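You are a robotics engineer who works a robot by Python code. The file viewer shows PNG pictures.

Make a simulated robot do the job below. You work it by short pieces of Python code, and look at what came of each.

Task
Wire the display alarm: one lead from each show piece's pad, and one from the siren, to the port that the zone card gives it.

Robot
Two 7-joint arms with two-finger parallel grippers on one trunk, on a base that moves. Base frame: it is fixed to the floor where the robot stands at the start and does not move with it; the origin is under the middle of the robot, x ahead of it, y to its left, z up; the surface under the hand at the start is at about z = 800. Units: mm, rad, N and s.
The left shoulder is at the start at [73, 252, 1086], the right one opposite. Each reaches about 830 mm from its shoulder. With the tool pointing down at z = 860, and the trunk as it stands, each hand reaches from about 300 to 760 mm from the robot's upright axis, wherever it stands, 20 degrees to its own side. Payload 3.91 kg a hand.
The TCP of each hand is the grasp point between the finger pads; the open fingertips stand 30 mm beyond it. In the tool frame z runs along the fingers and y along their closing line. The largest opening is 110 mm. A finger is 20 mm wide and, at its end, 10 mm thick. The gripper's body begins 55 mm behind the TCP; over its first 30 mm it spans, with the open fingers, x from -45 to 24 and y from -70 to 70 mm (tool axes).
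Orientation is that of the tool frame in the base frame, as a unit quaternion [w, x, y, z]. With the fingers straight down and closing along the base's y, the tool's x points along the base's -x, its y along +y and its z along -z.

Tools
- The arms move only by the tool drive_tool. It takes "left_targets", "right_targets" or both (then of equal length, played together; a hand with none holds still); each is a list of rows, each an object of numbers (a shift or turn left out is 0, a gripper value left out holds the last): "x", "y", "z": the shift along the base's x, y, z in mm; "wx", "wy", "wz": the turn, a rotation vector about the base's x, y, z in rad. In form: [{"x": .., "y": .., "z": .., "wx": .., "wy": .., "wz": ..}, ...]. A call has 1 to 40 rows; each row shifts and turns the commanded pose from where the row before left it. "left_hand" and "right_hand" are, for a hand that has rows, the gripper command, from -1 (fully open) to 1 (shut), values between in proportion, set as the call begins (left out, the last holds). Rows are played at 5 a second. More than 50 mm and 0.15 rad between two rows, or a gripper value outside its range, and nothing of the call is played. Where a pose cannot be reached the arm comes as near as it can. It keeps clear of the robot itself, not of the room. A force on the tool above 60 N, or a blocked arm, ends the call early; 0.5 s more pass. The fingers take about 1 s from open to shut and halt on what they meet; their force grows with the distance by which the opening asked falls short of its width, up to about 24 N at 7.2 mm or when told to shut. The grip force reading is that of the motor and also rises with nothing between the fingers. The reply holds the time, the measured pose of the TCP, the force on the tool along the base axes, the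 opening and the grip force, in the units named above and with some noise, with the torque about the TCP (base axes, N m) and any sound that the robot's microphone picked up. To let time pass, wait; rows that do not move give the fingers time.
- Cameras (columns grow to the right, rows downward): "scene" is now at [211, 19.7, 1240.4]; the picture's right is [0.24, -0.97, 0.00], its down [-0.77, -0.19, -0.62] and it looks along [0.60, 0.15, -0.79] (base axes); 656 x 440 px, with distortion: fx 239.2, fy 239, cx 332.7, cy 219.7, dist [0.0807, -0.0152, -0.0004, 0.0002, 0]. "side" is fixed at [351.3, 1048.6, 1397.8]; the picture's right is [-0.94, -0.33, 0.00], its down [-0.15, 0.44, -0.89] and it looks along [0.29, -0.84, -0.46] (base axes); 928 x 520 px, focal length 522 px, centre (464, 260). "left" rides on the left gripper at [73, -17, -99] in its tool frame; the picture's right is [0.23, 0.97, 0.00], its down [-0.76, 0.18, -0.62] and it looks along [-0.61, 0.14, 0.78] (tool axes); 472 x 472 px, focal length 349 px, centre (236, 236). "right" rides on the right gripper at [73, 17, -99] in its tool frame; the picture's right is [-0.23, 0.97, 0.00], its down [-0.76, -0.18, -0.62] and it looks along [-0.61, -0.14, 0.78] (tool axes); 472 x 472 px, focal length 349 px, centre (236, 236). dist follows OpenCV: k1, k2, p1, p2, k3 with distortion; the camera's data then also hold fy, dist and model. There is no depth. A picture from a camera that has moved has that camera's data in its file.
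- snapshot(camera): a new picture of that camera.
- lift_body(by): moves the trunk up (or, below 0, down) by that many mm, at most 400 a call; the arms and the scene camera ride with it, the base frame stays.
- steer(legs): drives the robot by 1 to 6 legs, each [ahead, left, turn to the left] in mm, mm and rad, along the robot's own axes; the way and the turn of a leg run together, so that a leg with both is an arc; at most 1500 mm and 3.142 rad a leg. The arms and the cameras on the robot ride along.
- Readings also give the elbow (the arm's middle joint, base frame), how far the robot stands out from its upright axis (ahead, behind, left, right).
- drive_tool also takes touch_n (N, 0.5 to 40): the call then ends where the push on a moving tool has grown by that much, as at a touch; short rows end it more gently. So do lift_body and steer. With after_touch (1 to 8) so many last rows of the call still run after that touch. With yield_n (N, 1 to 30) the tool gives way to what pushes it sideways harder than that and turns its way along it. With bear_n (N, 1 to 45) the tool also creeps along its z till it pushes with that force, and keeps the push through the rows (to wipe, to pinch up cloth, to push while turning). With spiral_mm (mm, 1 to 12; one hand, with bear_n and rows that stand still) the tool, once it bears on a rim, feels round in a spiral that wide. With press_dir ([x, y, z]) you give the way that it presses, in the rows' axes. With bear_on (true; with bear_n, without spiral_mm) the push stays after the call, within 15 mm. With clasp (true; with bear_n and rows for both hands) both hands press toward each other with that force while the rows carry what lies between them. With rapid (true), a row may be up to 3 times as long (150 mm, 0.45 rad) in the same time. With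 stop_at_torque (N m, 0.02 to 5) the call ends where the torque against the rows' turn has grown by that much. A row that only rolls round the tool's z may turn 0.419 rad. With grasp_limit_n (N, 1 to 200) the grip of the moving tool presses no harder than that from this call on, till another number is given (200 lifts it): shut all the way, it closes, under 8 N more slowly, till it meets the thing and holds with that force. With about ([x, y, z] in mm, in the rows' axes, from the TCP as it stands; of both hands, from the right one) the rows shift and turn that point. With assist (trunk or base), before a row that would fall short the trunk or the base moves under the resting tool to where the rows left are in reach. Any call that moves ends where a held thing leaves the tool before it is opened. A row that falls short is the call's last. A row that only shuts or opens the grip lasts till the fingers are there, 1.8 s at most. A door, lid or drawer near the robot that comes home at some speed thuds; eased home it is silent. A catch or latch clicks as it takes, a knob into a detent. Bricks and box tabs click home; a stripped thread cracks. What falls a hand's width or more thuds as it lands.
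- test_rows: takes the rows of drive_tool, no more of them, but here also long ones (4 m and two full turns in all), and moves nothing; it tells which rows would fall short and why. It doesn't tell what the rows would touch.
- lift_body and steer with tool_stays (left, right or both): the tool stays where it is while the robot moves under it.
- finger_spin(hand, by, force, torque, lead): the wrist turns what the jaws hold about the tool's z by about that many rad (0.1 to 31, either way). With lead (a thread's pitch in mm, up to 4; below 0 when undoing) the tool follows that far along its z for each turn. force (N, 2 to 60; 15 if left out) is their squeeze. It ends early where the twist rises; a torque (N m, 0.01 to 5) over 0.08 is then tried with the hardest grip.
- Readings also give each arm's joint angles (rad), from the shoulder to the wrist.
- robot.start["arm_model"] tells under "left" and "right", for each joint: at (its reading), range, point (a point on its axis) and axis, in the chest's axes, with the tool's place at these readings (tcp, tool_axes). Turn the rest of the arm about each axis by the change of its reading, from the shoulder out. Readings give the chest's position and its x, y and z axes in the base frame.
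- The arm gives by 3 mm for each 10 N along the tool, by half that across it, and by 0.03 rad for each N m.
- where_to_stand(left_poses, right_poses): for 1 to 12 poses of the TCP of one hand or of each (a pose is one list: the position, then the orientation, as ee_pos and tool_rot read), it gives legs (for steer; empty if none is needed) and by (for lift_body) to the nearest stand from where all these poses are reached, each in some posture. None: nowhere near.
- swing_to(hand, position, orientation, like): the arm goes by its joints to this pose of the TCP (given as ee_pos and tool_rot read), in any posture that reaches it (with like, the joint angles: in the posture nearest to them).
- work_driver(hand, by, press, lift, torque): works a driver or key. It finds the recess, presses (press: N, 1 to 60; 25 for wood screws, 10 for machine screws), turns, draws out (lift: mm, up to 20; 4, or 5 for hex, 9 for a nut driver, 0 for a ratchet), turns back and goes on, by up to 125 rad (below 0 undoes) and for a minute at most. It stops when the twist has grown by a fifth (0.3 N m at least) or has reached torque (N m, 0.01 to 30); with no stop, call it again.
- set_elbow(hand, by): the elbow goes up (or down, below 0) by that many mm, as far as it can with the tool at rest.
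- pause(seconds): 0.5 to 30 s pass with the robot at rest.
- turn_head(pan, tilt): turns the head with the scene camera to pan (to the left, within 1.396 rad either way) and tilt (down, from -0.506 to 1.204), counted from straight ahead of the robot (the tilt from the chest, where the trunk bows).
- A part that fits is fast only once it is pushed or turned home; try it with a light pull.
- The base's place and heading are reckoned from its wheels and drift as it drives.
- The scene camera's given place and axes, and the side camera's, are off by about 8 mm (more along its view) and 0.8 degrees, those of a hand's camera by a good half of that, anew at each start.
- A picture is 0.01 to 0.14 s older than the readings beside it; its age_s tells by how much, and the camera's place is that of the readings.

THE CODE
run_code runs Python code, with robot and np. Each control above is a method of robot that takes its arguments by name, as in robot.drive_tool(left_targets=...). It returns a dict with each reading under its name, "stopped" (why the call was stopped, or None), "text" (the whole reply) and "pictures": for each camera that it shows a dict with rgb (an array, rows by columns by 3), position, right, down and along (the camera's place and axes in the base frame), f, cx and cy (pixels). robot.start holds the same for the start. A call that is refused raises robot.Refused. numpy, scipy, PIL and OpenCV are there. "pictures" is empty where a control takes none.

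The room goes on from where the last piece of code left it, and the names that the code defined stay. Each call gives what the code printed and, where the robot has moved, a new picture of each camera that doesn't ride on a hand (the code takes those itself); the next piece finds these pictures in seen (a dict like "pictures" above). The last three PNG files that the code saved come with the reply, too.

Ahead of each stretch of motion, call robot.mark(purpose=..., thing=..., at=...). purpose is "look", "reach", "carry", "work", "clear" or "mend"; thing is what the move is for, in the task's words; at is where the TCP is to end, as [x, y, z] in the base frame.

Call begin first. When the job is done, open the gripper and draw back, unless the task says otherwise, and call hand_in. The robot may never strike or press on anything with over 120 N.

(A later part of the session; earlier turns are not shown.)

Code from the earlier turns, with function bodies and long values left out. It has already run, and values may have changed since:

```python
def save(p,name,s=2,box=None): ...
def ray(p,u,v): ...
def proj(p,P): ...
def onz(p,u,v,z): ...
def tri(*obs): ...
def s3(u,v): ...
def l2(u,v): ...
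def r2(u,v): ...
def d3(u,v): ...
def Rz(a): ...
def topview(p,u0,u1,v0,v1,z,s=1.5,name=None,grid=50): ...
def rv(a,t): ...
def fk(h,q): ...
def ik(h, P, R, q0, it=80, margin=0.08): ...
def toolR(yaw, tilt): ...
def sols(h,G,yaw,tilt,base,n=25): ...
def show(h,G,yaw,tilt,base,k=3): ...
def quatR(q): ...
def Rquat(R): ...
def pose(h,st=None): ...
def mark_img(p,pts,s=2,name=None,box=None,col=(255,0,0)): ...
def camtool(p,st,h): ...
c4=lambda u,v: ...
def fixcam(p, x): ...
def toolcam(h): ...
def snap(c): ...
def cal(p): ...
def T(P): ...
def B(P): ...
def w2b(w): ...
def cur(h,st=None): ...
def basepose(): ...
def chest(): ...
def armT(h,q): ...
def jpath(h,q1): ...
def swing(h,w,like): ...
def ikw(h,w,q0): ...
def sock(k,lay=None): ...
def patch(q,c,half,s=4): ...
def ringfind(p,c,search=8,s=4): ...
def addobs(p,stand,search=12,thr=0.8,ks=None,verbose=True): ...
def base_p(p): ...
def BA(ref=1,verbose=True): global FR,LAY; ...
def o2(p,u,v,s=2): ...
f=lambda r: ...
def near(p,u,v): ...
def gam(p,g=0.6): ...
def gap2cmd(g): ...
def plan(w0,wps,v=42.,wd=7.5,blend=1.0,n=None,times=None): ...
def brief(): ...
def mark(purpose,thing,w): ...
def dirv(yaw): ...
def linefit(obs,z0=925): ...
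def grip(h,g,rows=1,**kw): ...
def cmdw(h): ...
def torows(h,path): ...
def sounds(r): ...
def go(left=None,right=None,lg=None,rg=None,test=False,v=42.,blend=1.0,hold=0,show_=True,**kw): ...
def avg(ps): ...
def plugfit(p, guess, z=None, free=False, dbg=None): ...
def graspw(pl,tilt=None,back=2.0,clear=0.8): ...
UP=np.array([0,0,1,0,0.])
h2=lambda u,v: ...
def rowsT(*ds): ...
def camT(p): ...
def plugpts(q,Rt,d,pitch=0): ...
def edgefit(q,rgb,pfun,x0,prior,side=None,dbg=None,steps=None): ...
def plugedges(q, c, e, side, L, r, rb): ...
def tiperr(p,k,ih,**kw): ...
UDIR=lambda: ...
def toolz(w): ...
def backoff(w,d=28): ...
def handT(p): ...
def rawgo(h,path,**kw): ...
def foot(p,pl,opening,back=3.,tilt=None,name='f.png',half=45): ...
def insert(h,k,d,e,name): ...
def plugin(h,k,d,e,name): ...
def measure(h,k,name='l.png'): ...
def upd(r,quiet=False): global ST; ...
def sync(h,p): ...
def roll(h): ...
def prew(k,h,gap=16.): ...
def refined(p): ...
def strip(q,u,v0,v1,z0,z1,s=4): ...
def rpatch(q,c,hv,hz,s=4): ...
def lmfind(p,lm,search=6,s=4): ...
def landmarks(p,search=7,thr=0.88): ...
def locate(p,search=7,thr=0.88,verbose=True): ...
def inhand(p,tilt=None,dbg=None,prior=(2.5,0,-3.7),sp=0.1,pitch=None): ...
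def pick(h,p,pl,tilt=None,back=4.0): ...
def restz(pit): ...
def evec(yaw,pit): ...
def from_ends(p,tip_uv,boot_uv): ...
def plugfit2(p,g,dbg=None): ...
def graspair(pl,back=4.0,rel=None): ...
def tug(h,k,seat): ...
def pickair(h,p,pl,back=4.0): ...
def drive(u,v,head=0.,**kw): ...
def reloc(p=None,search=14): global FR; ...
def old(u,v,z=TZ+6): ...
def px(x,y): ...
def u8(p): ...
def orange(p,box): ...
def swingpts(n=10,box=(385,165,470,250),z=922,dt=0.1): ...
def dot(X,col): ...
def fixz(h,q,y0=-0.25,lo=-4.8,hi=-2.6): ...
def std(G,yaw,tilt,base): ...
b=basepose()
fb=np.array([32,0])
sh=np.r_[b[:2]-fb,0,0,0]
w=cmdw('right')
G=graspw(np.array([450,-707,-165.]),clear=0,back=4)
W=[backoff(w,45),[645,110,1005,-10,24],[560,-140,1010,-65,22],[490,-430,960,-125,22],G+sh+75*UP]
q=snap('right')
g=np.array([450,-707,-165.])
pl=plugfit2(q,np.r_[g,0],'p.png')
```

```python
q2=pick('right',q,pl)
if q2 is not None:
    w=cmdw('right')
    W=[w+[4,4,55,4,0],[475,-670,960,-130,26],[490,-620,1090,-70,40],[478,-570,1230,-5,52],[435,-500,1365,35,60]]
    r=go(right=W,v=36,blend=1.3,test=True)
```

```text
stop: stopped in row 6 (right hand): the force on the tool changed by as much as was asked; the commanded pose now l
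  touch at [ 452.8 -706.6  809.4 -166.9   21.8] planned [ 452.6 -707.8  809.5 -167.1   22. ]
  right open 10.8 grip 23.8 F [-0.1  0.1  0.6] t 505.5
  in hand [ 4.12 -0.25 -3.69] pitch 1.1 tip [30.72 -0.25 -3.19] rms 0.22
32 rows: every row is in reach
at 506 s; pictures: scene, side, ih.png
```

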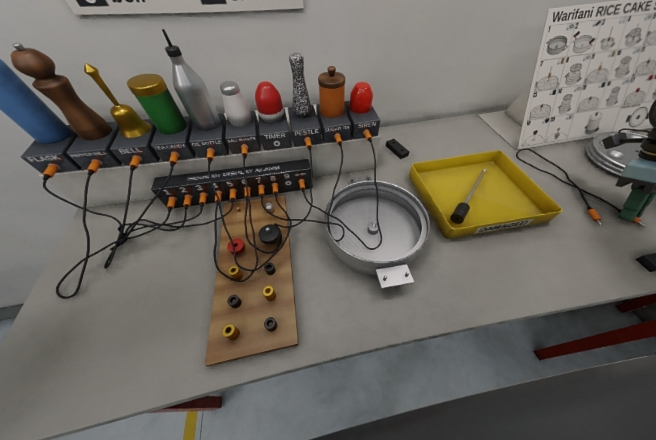

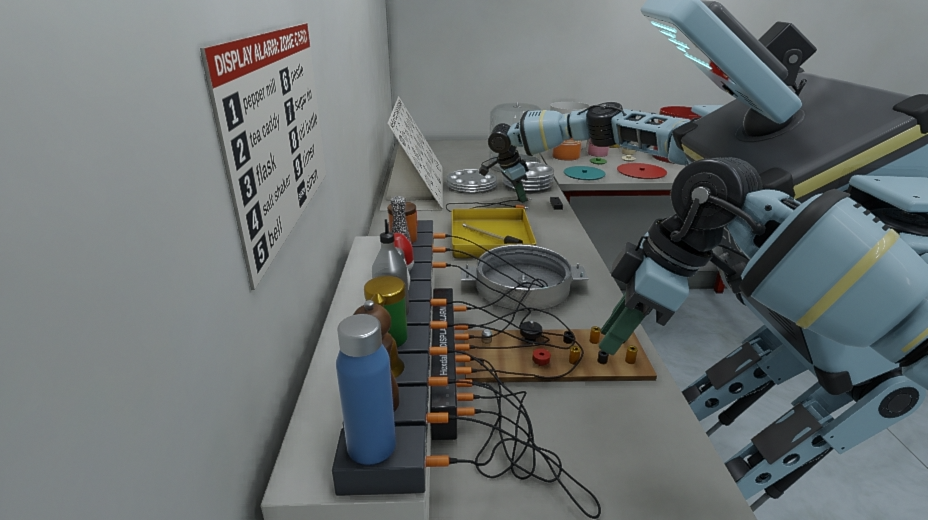

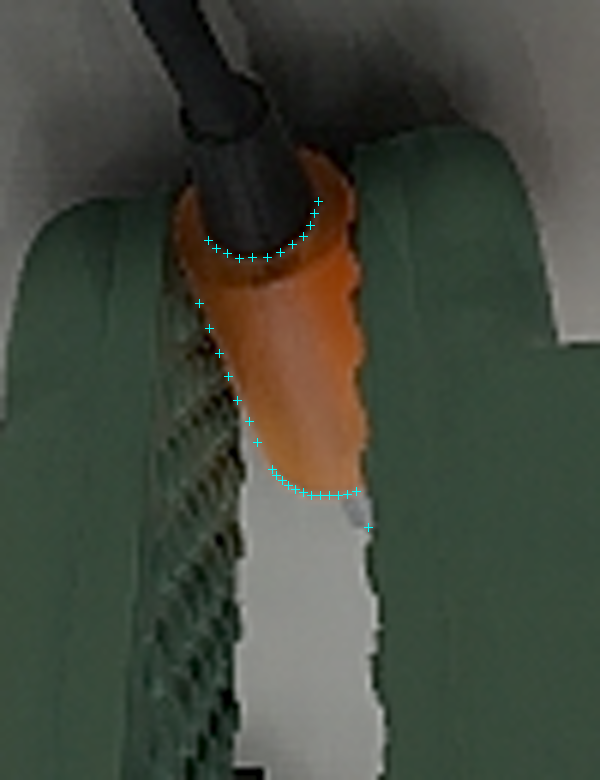

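```python
W=[w+[4,4,55,4,0],[475,-670,960,-130,26],[490,-620,1090,-70,40],[468,-570,1230,-5,52],[425,-490,1335,32,58],[422,-380,1338,48,58],[425,-285,1332,56,57]]
r=go(right=W,v=36,blend=1.2,test=True)
if 'every row' in r['text']:
    mark('carry','lead for the timer',W[-1])
    go(right=W,v=36,blend=1.2)
    ps=snap('scene'); save(gam(ps,0.8),'s.png',3,(300,100,656,340))
```

```text
37 rows: every row is in reach
  left [ 500.   332.9 1019.6  -19.3   22. ] open 22.5 F [-1.9 -0.7  0. ] q [ 2.15  1.29 -1.19  2.13  1.62 -1.59  0.51] elb [ 219.  562. 1106.]
  right [ 424.2 -284.  1330.9   56.2   57.3] open 10.8 F [-0.3 -0.1 -0.3] q [ 2.6   1.17 -0.9   1.76  2.21 -1.57  0.04] elb [ 233. -552. 1177.]
at 514 s; pictures: scene, side, s.png
```

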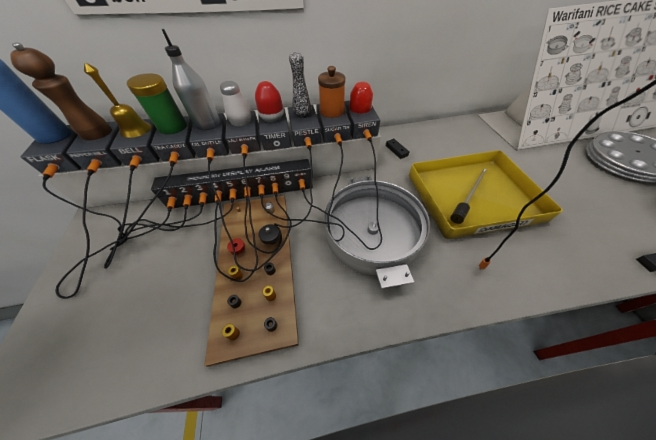

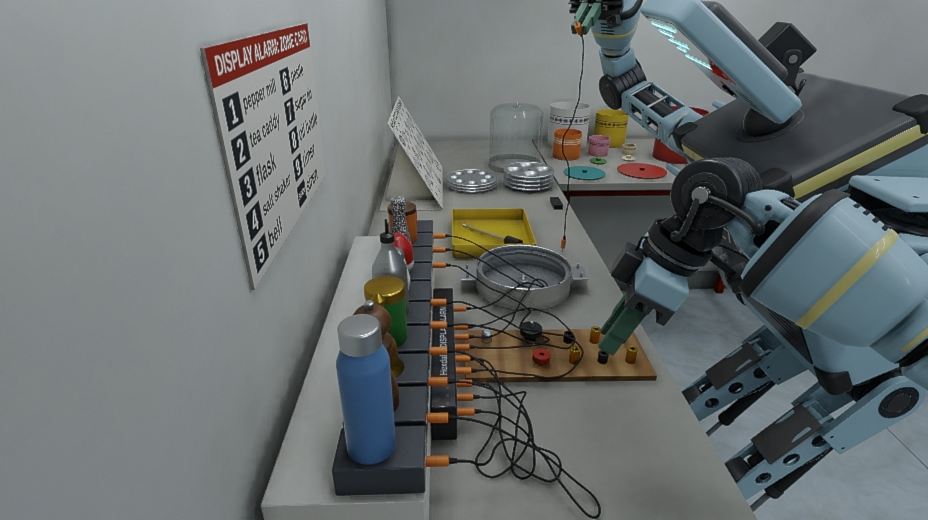

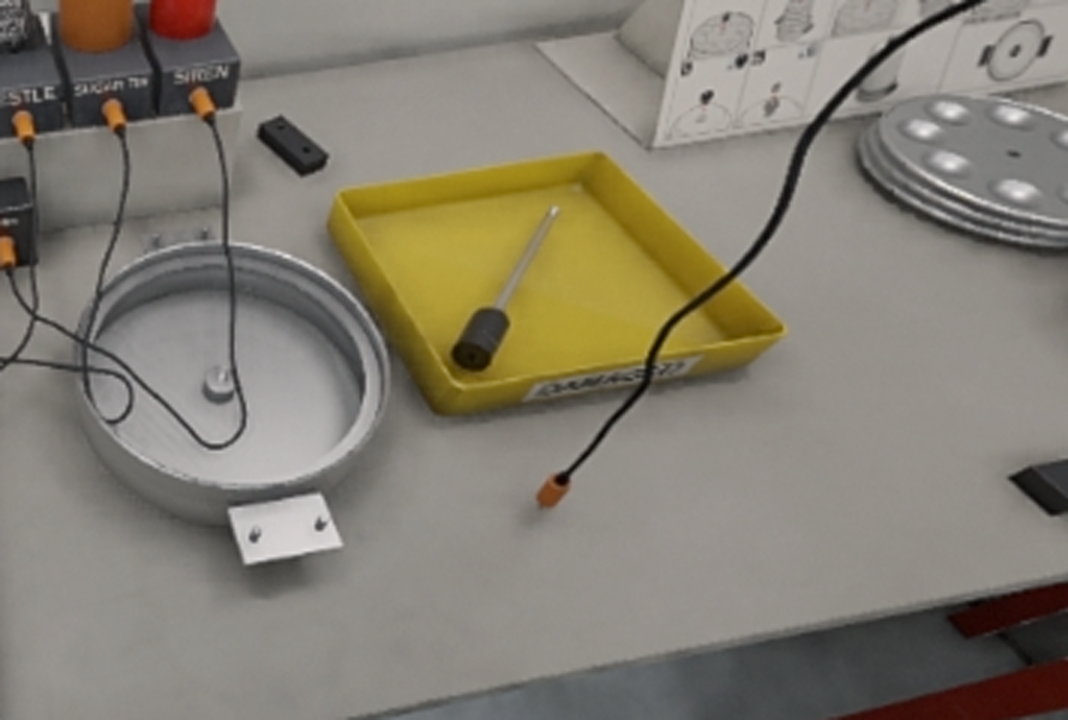

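```python
pw=prew(9,'right',gap=10); print(pw)
W1=[[432,-195,1275,64,53],[470,-115,1180,52,43],[555,-50,1045,22,30],[626,-7,930,2,23],pw+[-3,0,35,0,0],pw]
r=go(right=W1+[pw+[31,0,0,0,0]],v=27,blend=1.4,test=True)
if 'every row' in r['text']:
    mark('carry','lead for the timer',pw)
    go(right=W1,v=26,blend=1.4,hold=1)
    d,e=measure('right',9)
    ps=snap('scene'); save(gam(ps,0.8),'s.png',3,(240,130,580,350))
```

```text
[645.8  -1.3 836.4   0.   22. ]
29 rows: every row is in reach
  left [ 499.8  333.1 1019.6  -19.3   22. ] open 22.5 F [ 0.1 -0.4  0.3] q [ 2.15  1.29 -1.19  2.13  1.62 -1.59  0.51] elb [ 219.  562. 1106.]
  right [644.9   0.2 836.4   0.1  22.2] open 10.8 F [ 0.1 -0.3 -0.2] q [ 2.13  0.15 -1.77  1.41  1.24 -1.28  1.34] elb [ 439. -278. 1089.]
  in hand [ 4.02 -0.24 -3.68] pitch 1.5 tip [30.61 -0.24 -3.  ] rms 0.24
  locate: [('d', 7), ('d', 8)] shift [1.2 1.1 0.4] turn [-0.  0.  0.] rms 0.1
  socket - tip [11.45 -1.88 -2.26] plug yaw, pitch [-0.1  1.5]
at 520 s; pictures: scene, side, l.png, s.png
```

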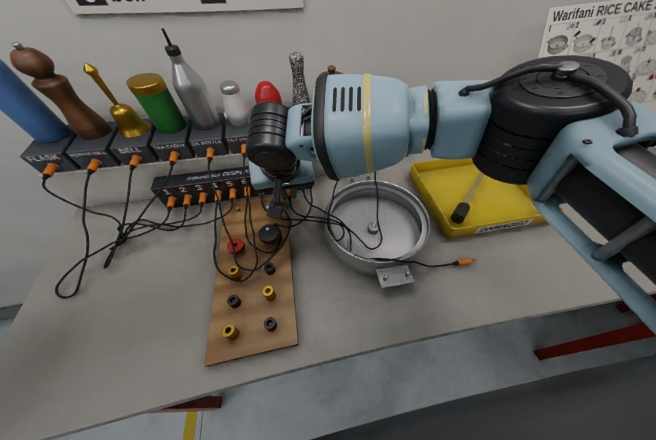

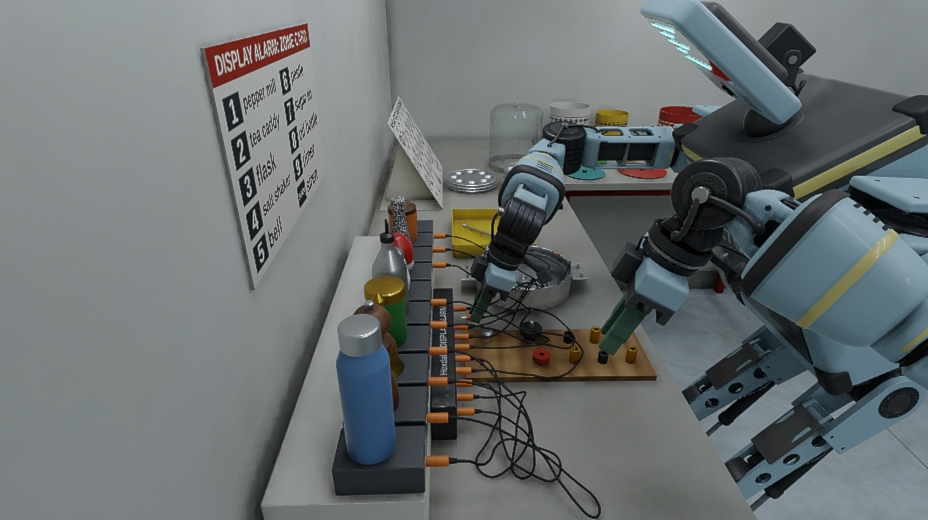

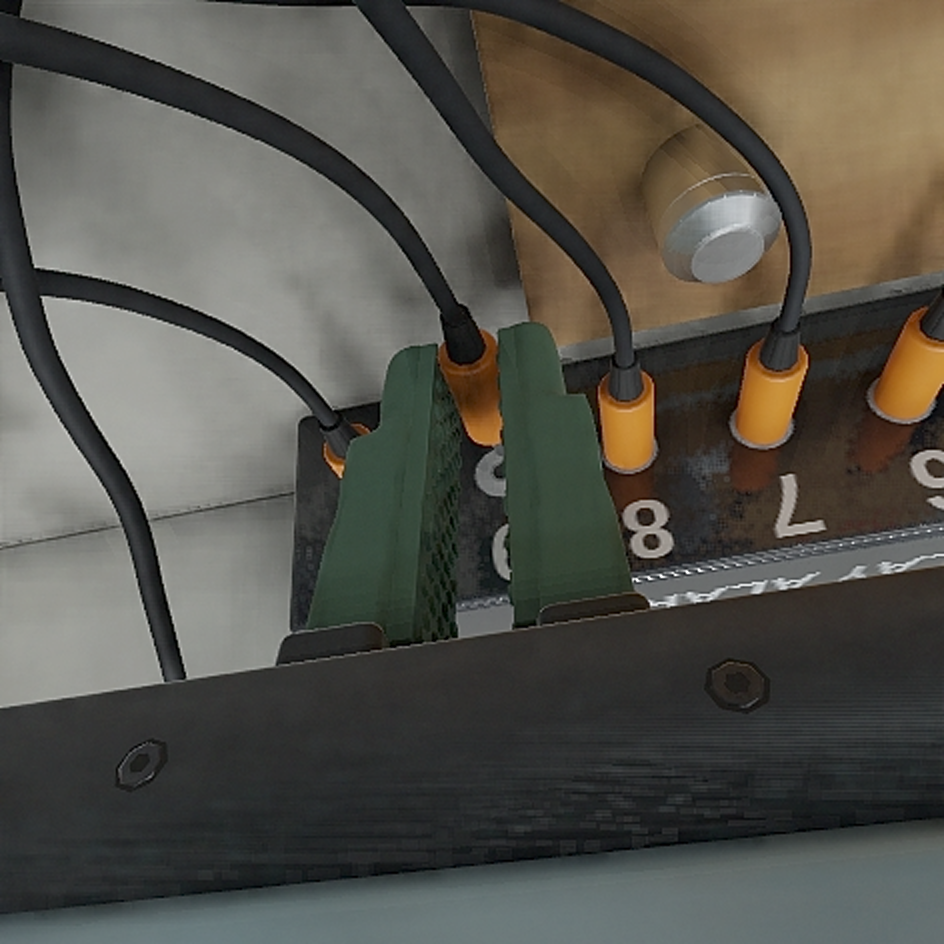

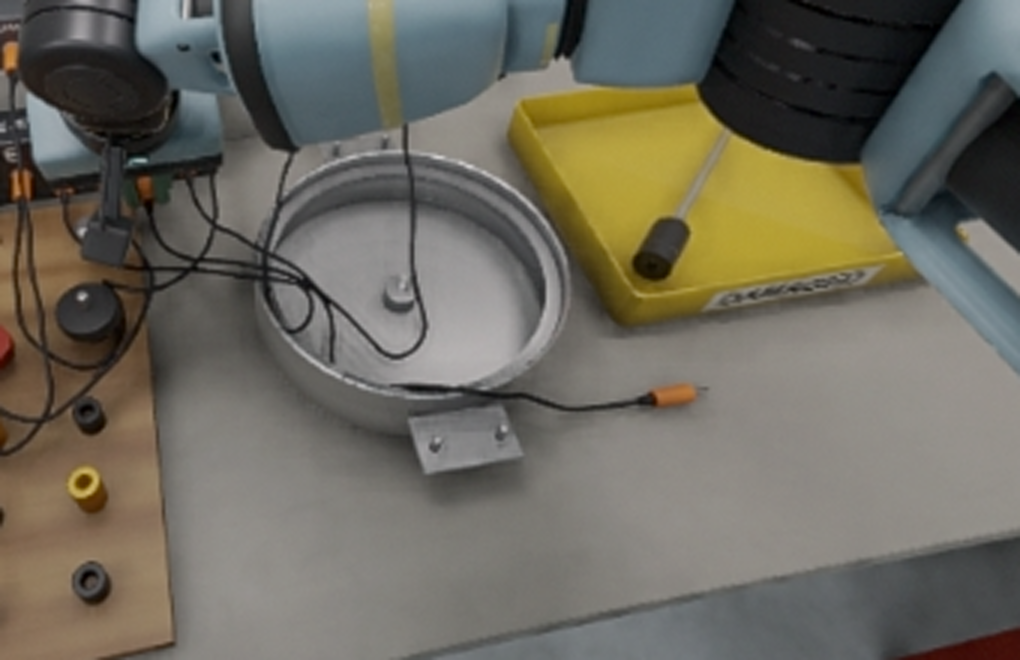

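```python
ok=plugin('right',9,d,e,'lead for the timer')
ps=avg([snap('scene') for _ in range(4)]); save(gam(ps,0.8),'s.png',6,(360,220,510,310))
```

```text
stop: stopped in row 13 (right hand): the force on the tool changed by as much as was asked; the commanded pose now 
  > heard: snap
  short of seat by 1.2 F [-4.7 -1.9  3.1] t 523.0
  in hand [ 3.94 -0.24 -3.66] pitch 1.4 tip [30.53 -0.24 -3.02] rms 0.28
  socket - tip [-13.1   -0.06  -1.24] plug yaw, pitch [-0.2  1.1]
  tug F [ 2.5 -1.7  1.9]
  in hand [ 3.93 -0.24 -3.66] pitch 1.4 tip [30.52 -0.24 -3.01] rms 0.28
  socket - tip [-12.83   0.    -1.41] plug yaw, pitch [-0.3  1.5]
SEATED 9
at 525 s; pictures: scene, side, seat.png, s.png
```

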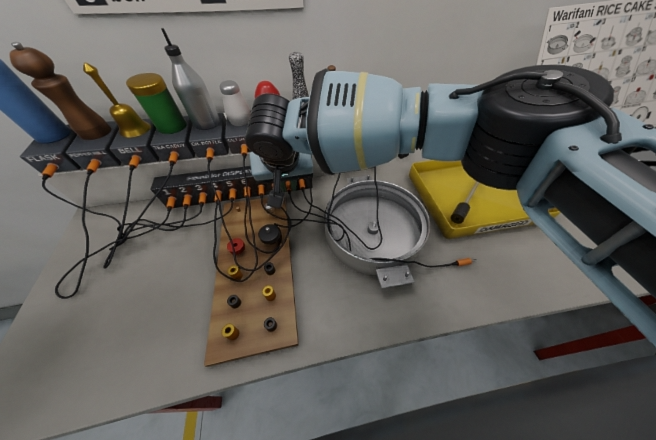

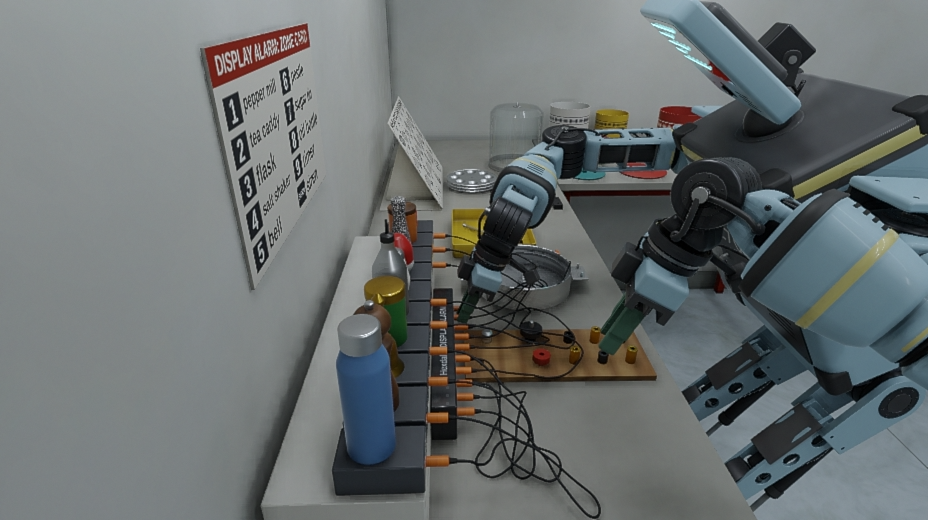

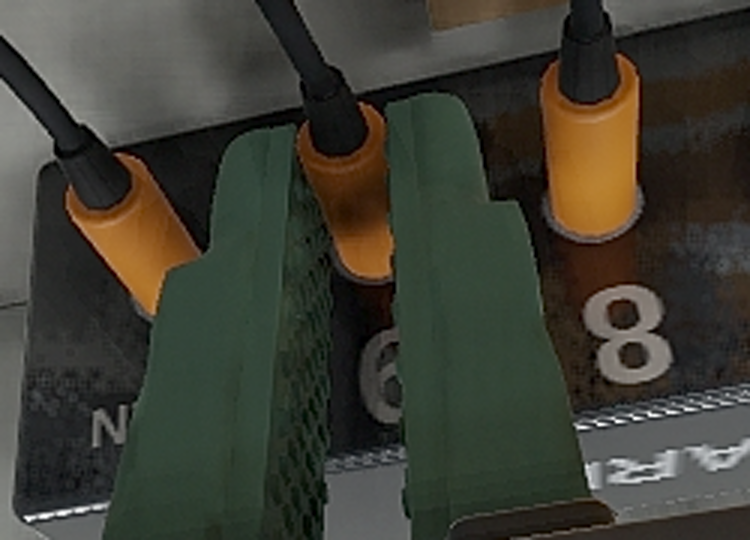

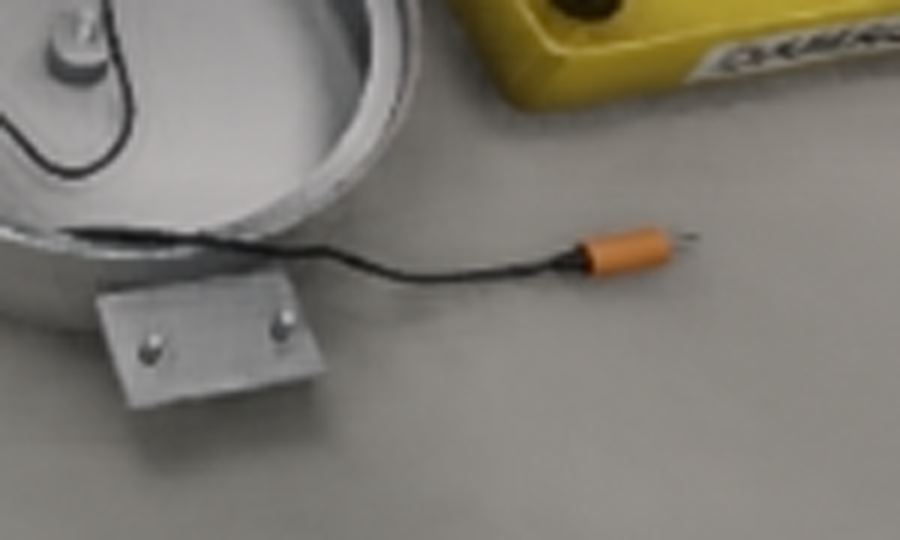

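```python
g0=from_ends(ps,(360+700/6-0.5,220+237/6-0.5),(360+550/6-0.5,220+265/6-0.5)); print(g0)
g=np.array(g0[:3]); G=graspw(g,tilt=8,clear=4,back=4); print(G)
w=cmdw('right')
W=[backoff(w,55),[605,-15,975,-8,22],[490,-170,975,-45,17],G+[10,25,95,8,2],G+36*UP]
r=go(right=W+[G],test=True)
if 'every row' in r['text']:
    mark('clear','lead for the timer',W[0]); grip('right',19)
    mark('reach','free plug of the timer lead',G)
    go(right=W,rg=22,blend=1.0)
    q=snap('right'); save(gam(q,0.7),'r.png',2)
    pl=plugfit2(q,np.r_[g,-18],'p.png'); print(pl); foot(q,pl,22,4)
```

```text
[ 421.8 -321.2  -93.4    8.9]
[ 422.  -317.2  811.5  -93.4    8. ]
19 rows: every row is in reach
  right open 18.8 grip 0.1 F [ 0.2 -0.8  0.1] t 526.0
  left [ 498.8  333.5 1018.   -19.3   22. ] open 22.5 F [-0.2  0.8  0.6] q [ 2.14  1.3  -1.2   2.14  1.61 -1.58  0.51] elb [ 219.  562. 1111.]
  right [ 424.5 -316.5  844.4  -93.4    7.9] open 22.0 F [ 0.8  0.1 -0.3] q [ 2.13  1.16 -1.73  2.28  1.44 -1.59  2.75] elb [ 265. -549. 1094.]
  edge fit [ 416.65 -317.3   -90.06    0.83] 0.16
[ 416.6 -317.3  -90.1    0.8]
at 530 s; pictures: scene, side, r.png, p.png, f.png
```

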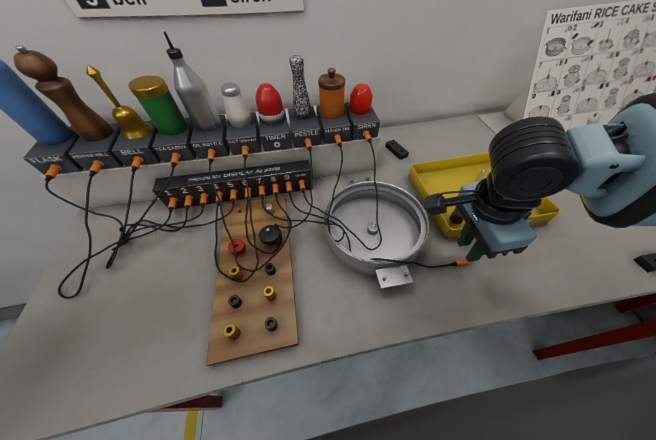

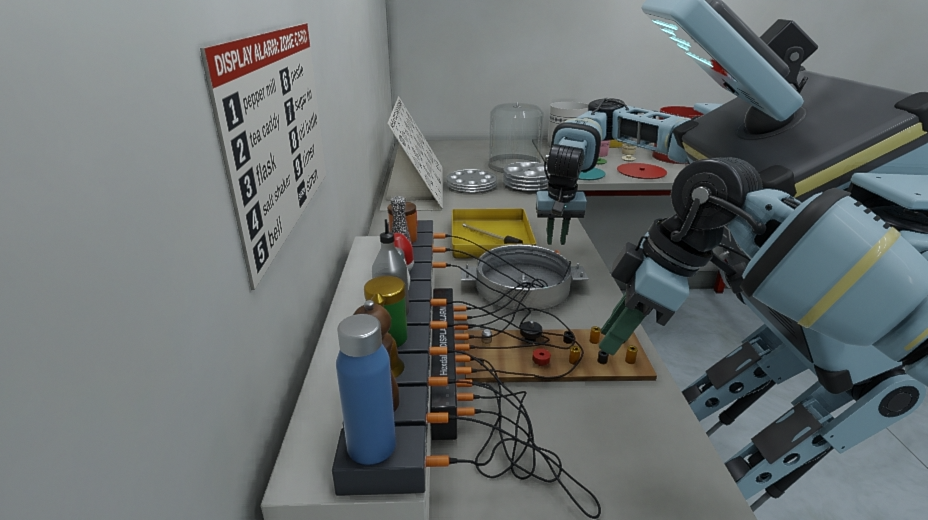

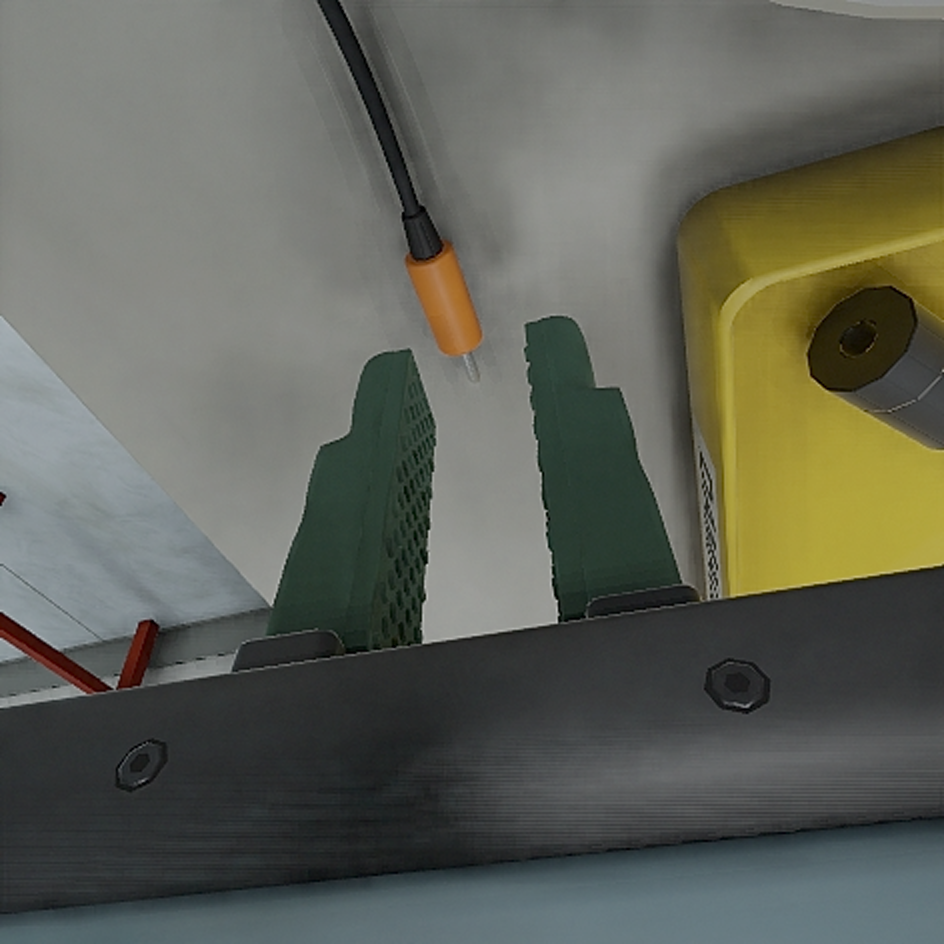

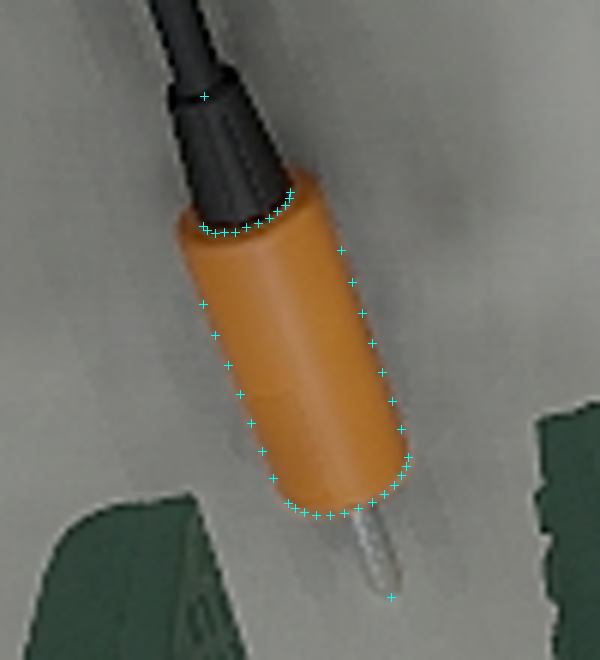

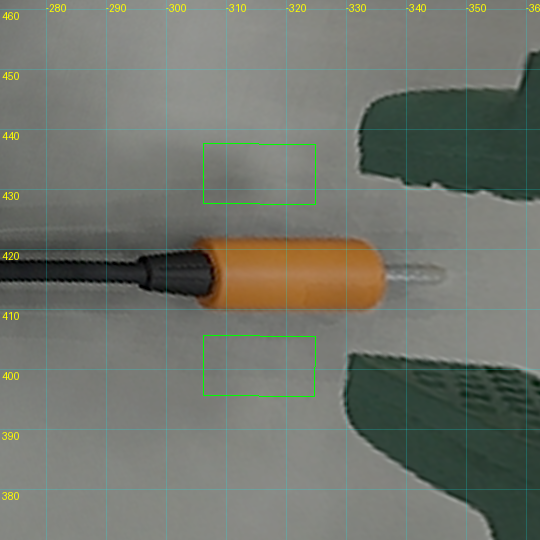

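```python
q2=pick('right',q,pl,tilt=20.)
TIMER='timer'
if q2 is not None:
    pw=prew(TIMER,'right'); w=cmdw('right'); print(w,pw)
    W=[w+[2,4,80,3,0],[425,-240,975,-68,21],[450,-110,1000,-35,21],[560,-20,975,-8,20],pw+[-26,-2,18,0,0],pw]
    r=go(right=W+[pw+[37,0,0,0,0]],v=36,blend=1.3,test=True)
```

```text
stop: stopped in row 6 (right hand): the force on the tool changed by as much as was asked; the commanded pose now l
  touch at [ 416.5 -314.2  809.6  -89.9   20.1] planned [ 415.2 -313.8  809.3  -90.1   20. ]
  right open 10.7 grip 24.2 F [-1.2  0.5  0.1] t 533.5
  in hand [ 4.35 -0.23 -3.44] pitch 0.4 tip [30.94 -0.23 -3.24] rms 0.26
[ 415.2 -313.8  808.5  -90.1   20. ] [679.5   7.1 920.2   0.   20. ]
22 rows: every row is in reach
at 534 s; pictures: scene, side, ih.png
```

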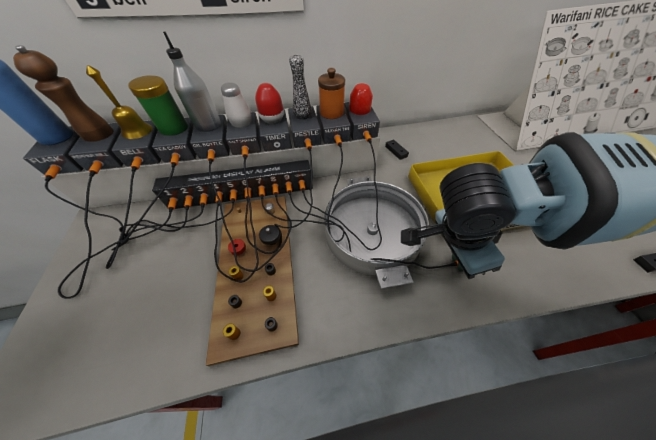

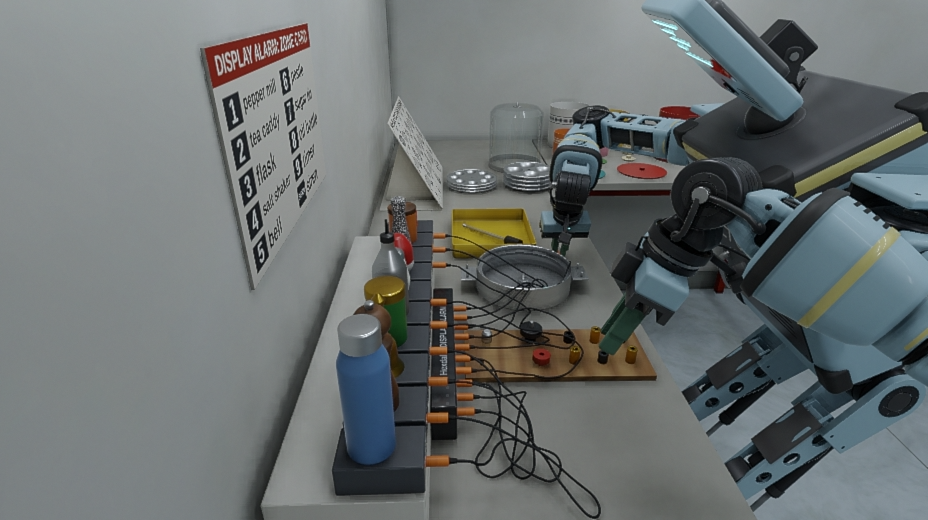

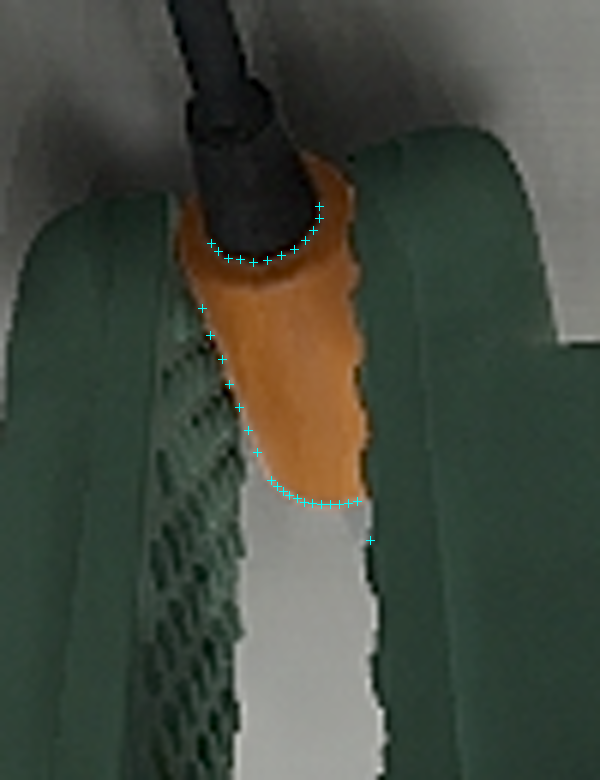

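```python
mark('carry','lead for the timer',pw)
go(right=W,v=36,blend=1.3,hold=1)
d,e=measure('right',TIMER)
ps=snap('scene'); save(gam(ps,0.8),'s.png',3,(160,130,500,350))
```

```text
left [ 498.8  333.4 1018.   -19.3   22. ] open 22.5 F [ 0.1 -0.1  0.3] q [ 2.15  1.3  -1.22  2.14  1.61 -1.57  0.51] elb [ 217.  562. 1111.]
  right [681.7   7.3 920.6   0.4  20. ] open 10.7 F [-0.8 -0.2 -0.2] q [ 2.21  0.08 -1.66  1.17  1.39 -1.38  1.11] elb [ 439. -252. 1126.]
  in hand [ 4.36 -0.24 -3.43] pitch 0.9 tip [30.95 -0.24 -3.02] rms 0.31
  locate: [('d', 6), ('d', 7), ('d', 8), ('d', 10), ('salt', 15), ('salt', -15), ('pest', -15), ('suga', 15)] shift [-1.   1.9 -0.3] turn [ 0.1 -0.   0.1] rms 0.19
  socket - tip [14.14  0.22 -3.03] plug yaw, pitch [0.2 1. ]
at 538 s; pictures: scene, side, l.png, s.png
```

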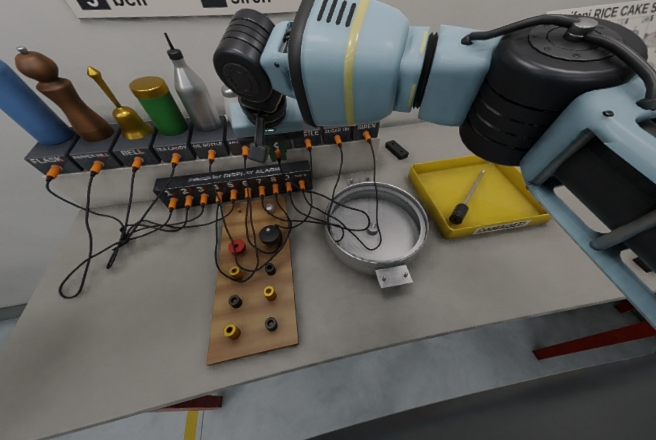

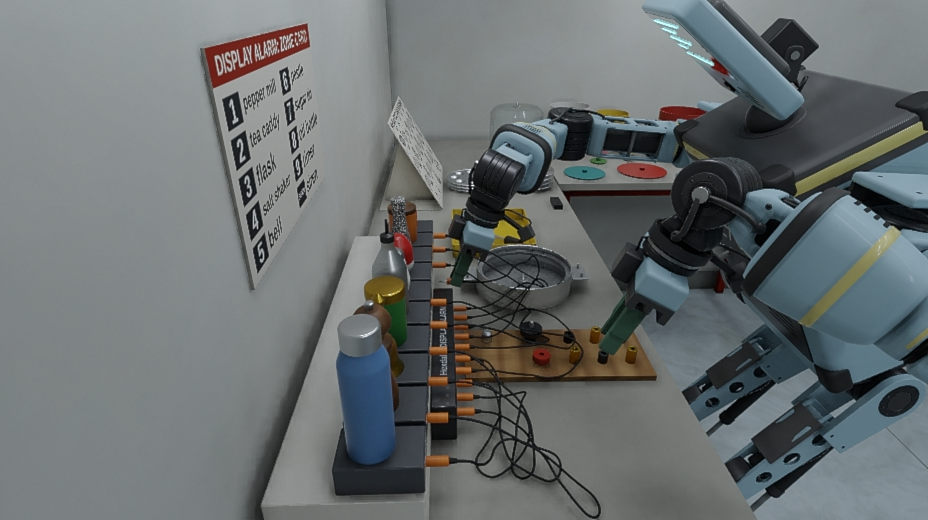

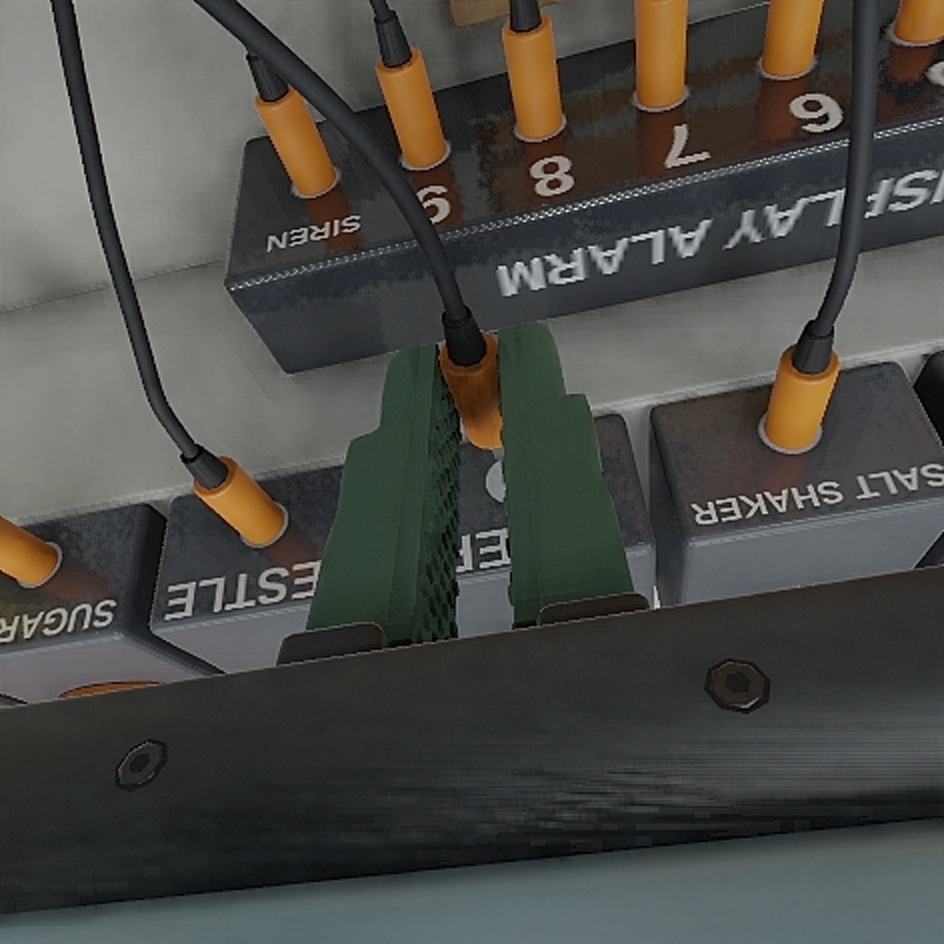

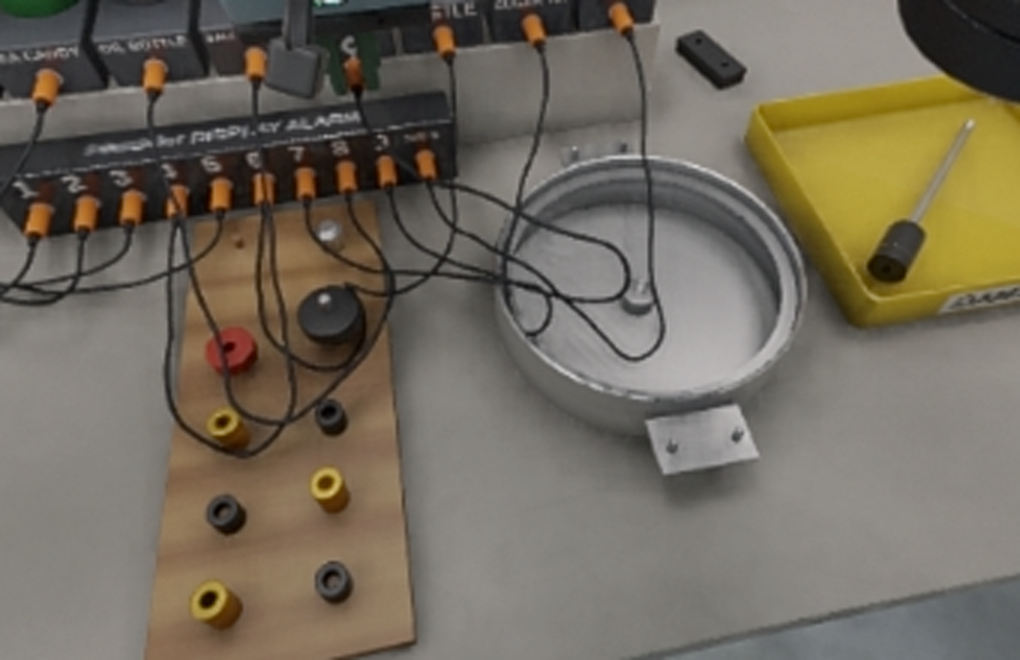

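```python
ok=plugin('right',TIMER,d,e,'lead for the timer')
ps=avg([snap('scene') for _ in range(8)]); pd=avg([snap('side') for _ in range(8)])
save(gam(ps,0.75),'s.png',8,(200,165,320,290))
save(gam(pd,0.7),'d.png',7,(430,290,590,395))
```

```text
stop: stopped in row 13 (right hand): the force on the tool changed by as much as was asked; the commanded pose now 
  > heard: snap
  short of seat by 0.5 F [-4.  -1.   0.4] t 541.5
  in hand [ 4.28 -0.24 -3.41] pitch 0.7 tip [30.88 -0.24 -3.07] rms 0.35
  socket - tip [-12.98  -0.24  -1.1 ] plug yaw, pitch [0.2 0.1]
  tug F [ 2.1 -0.  -0.3]
  in hand [ 4.27 -0.23 -3.41] pitch 0.7 tip [30.87 -0.23 -3.11] rms 0.29
  socket - tip [-12.97  -0.23  -1.12] plug yaw, pitch [0.2 0.7]
SEATED timer
at 542 s; pictures: scene, side, seat.png, s.png, d.png
```

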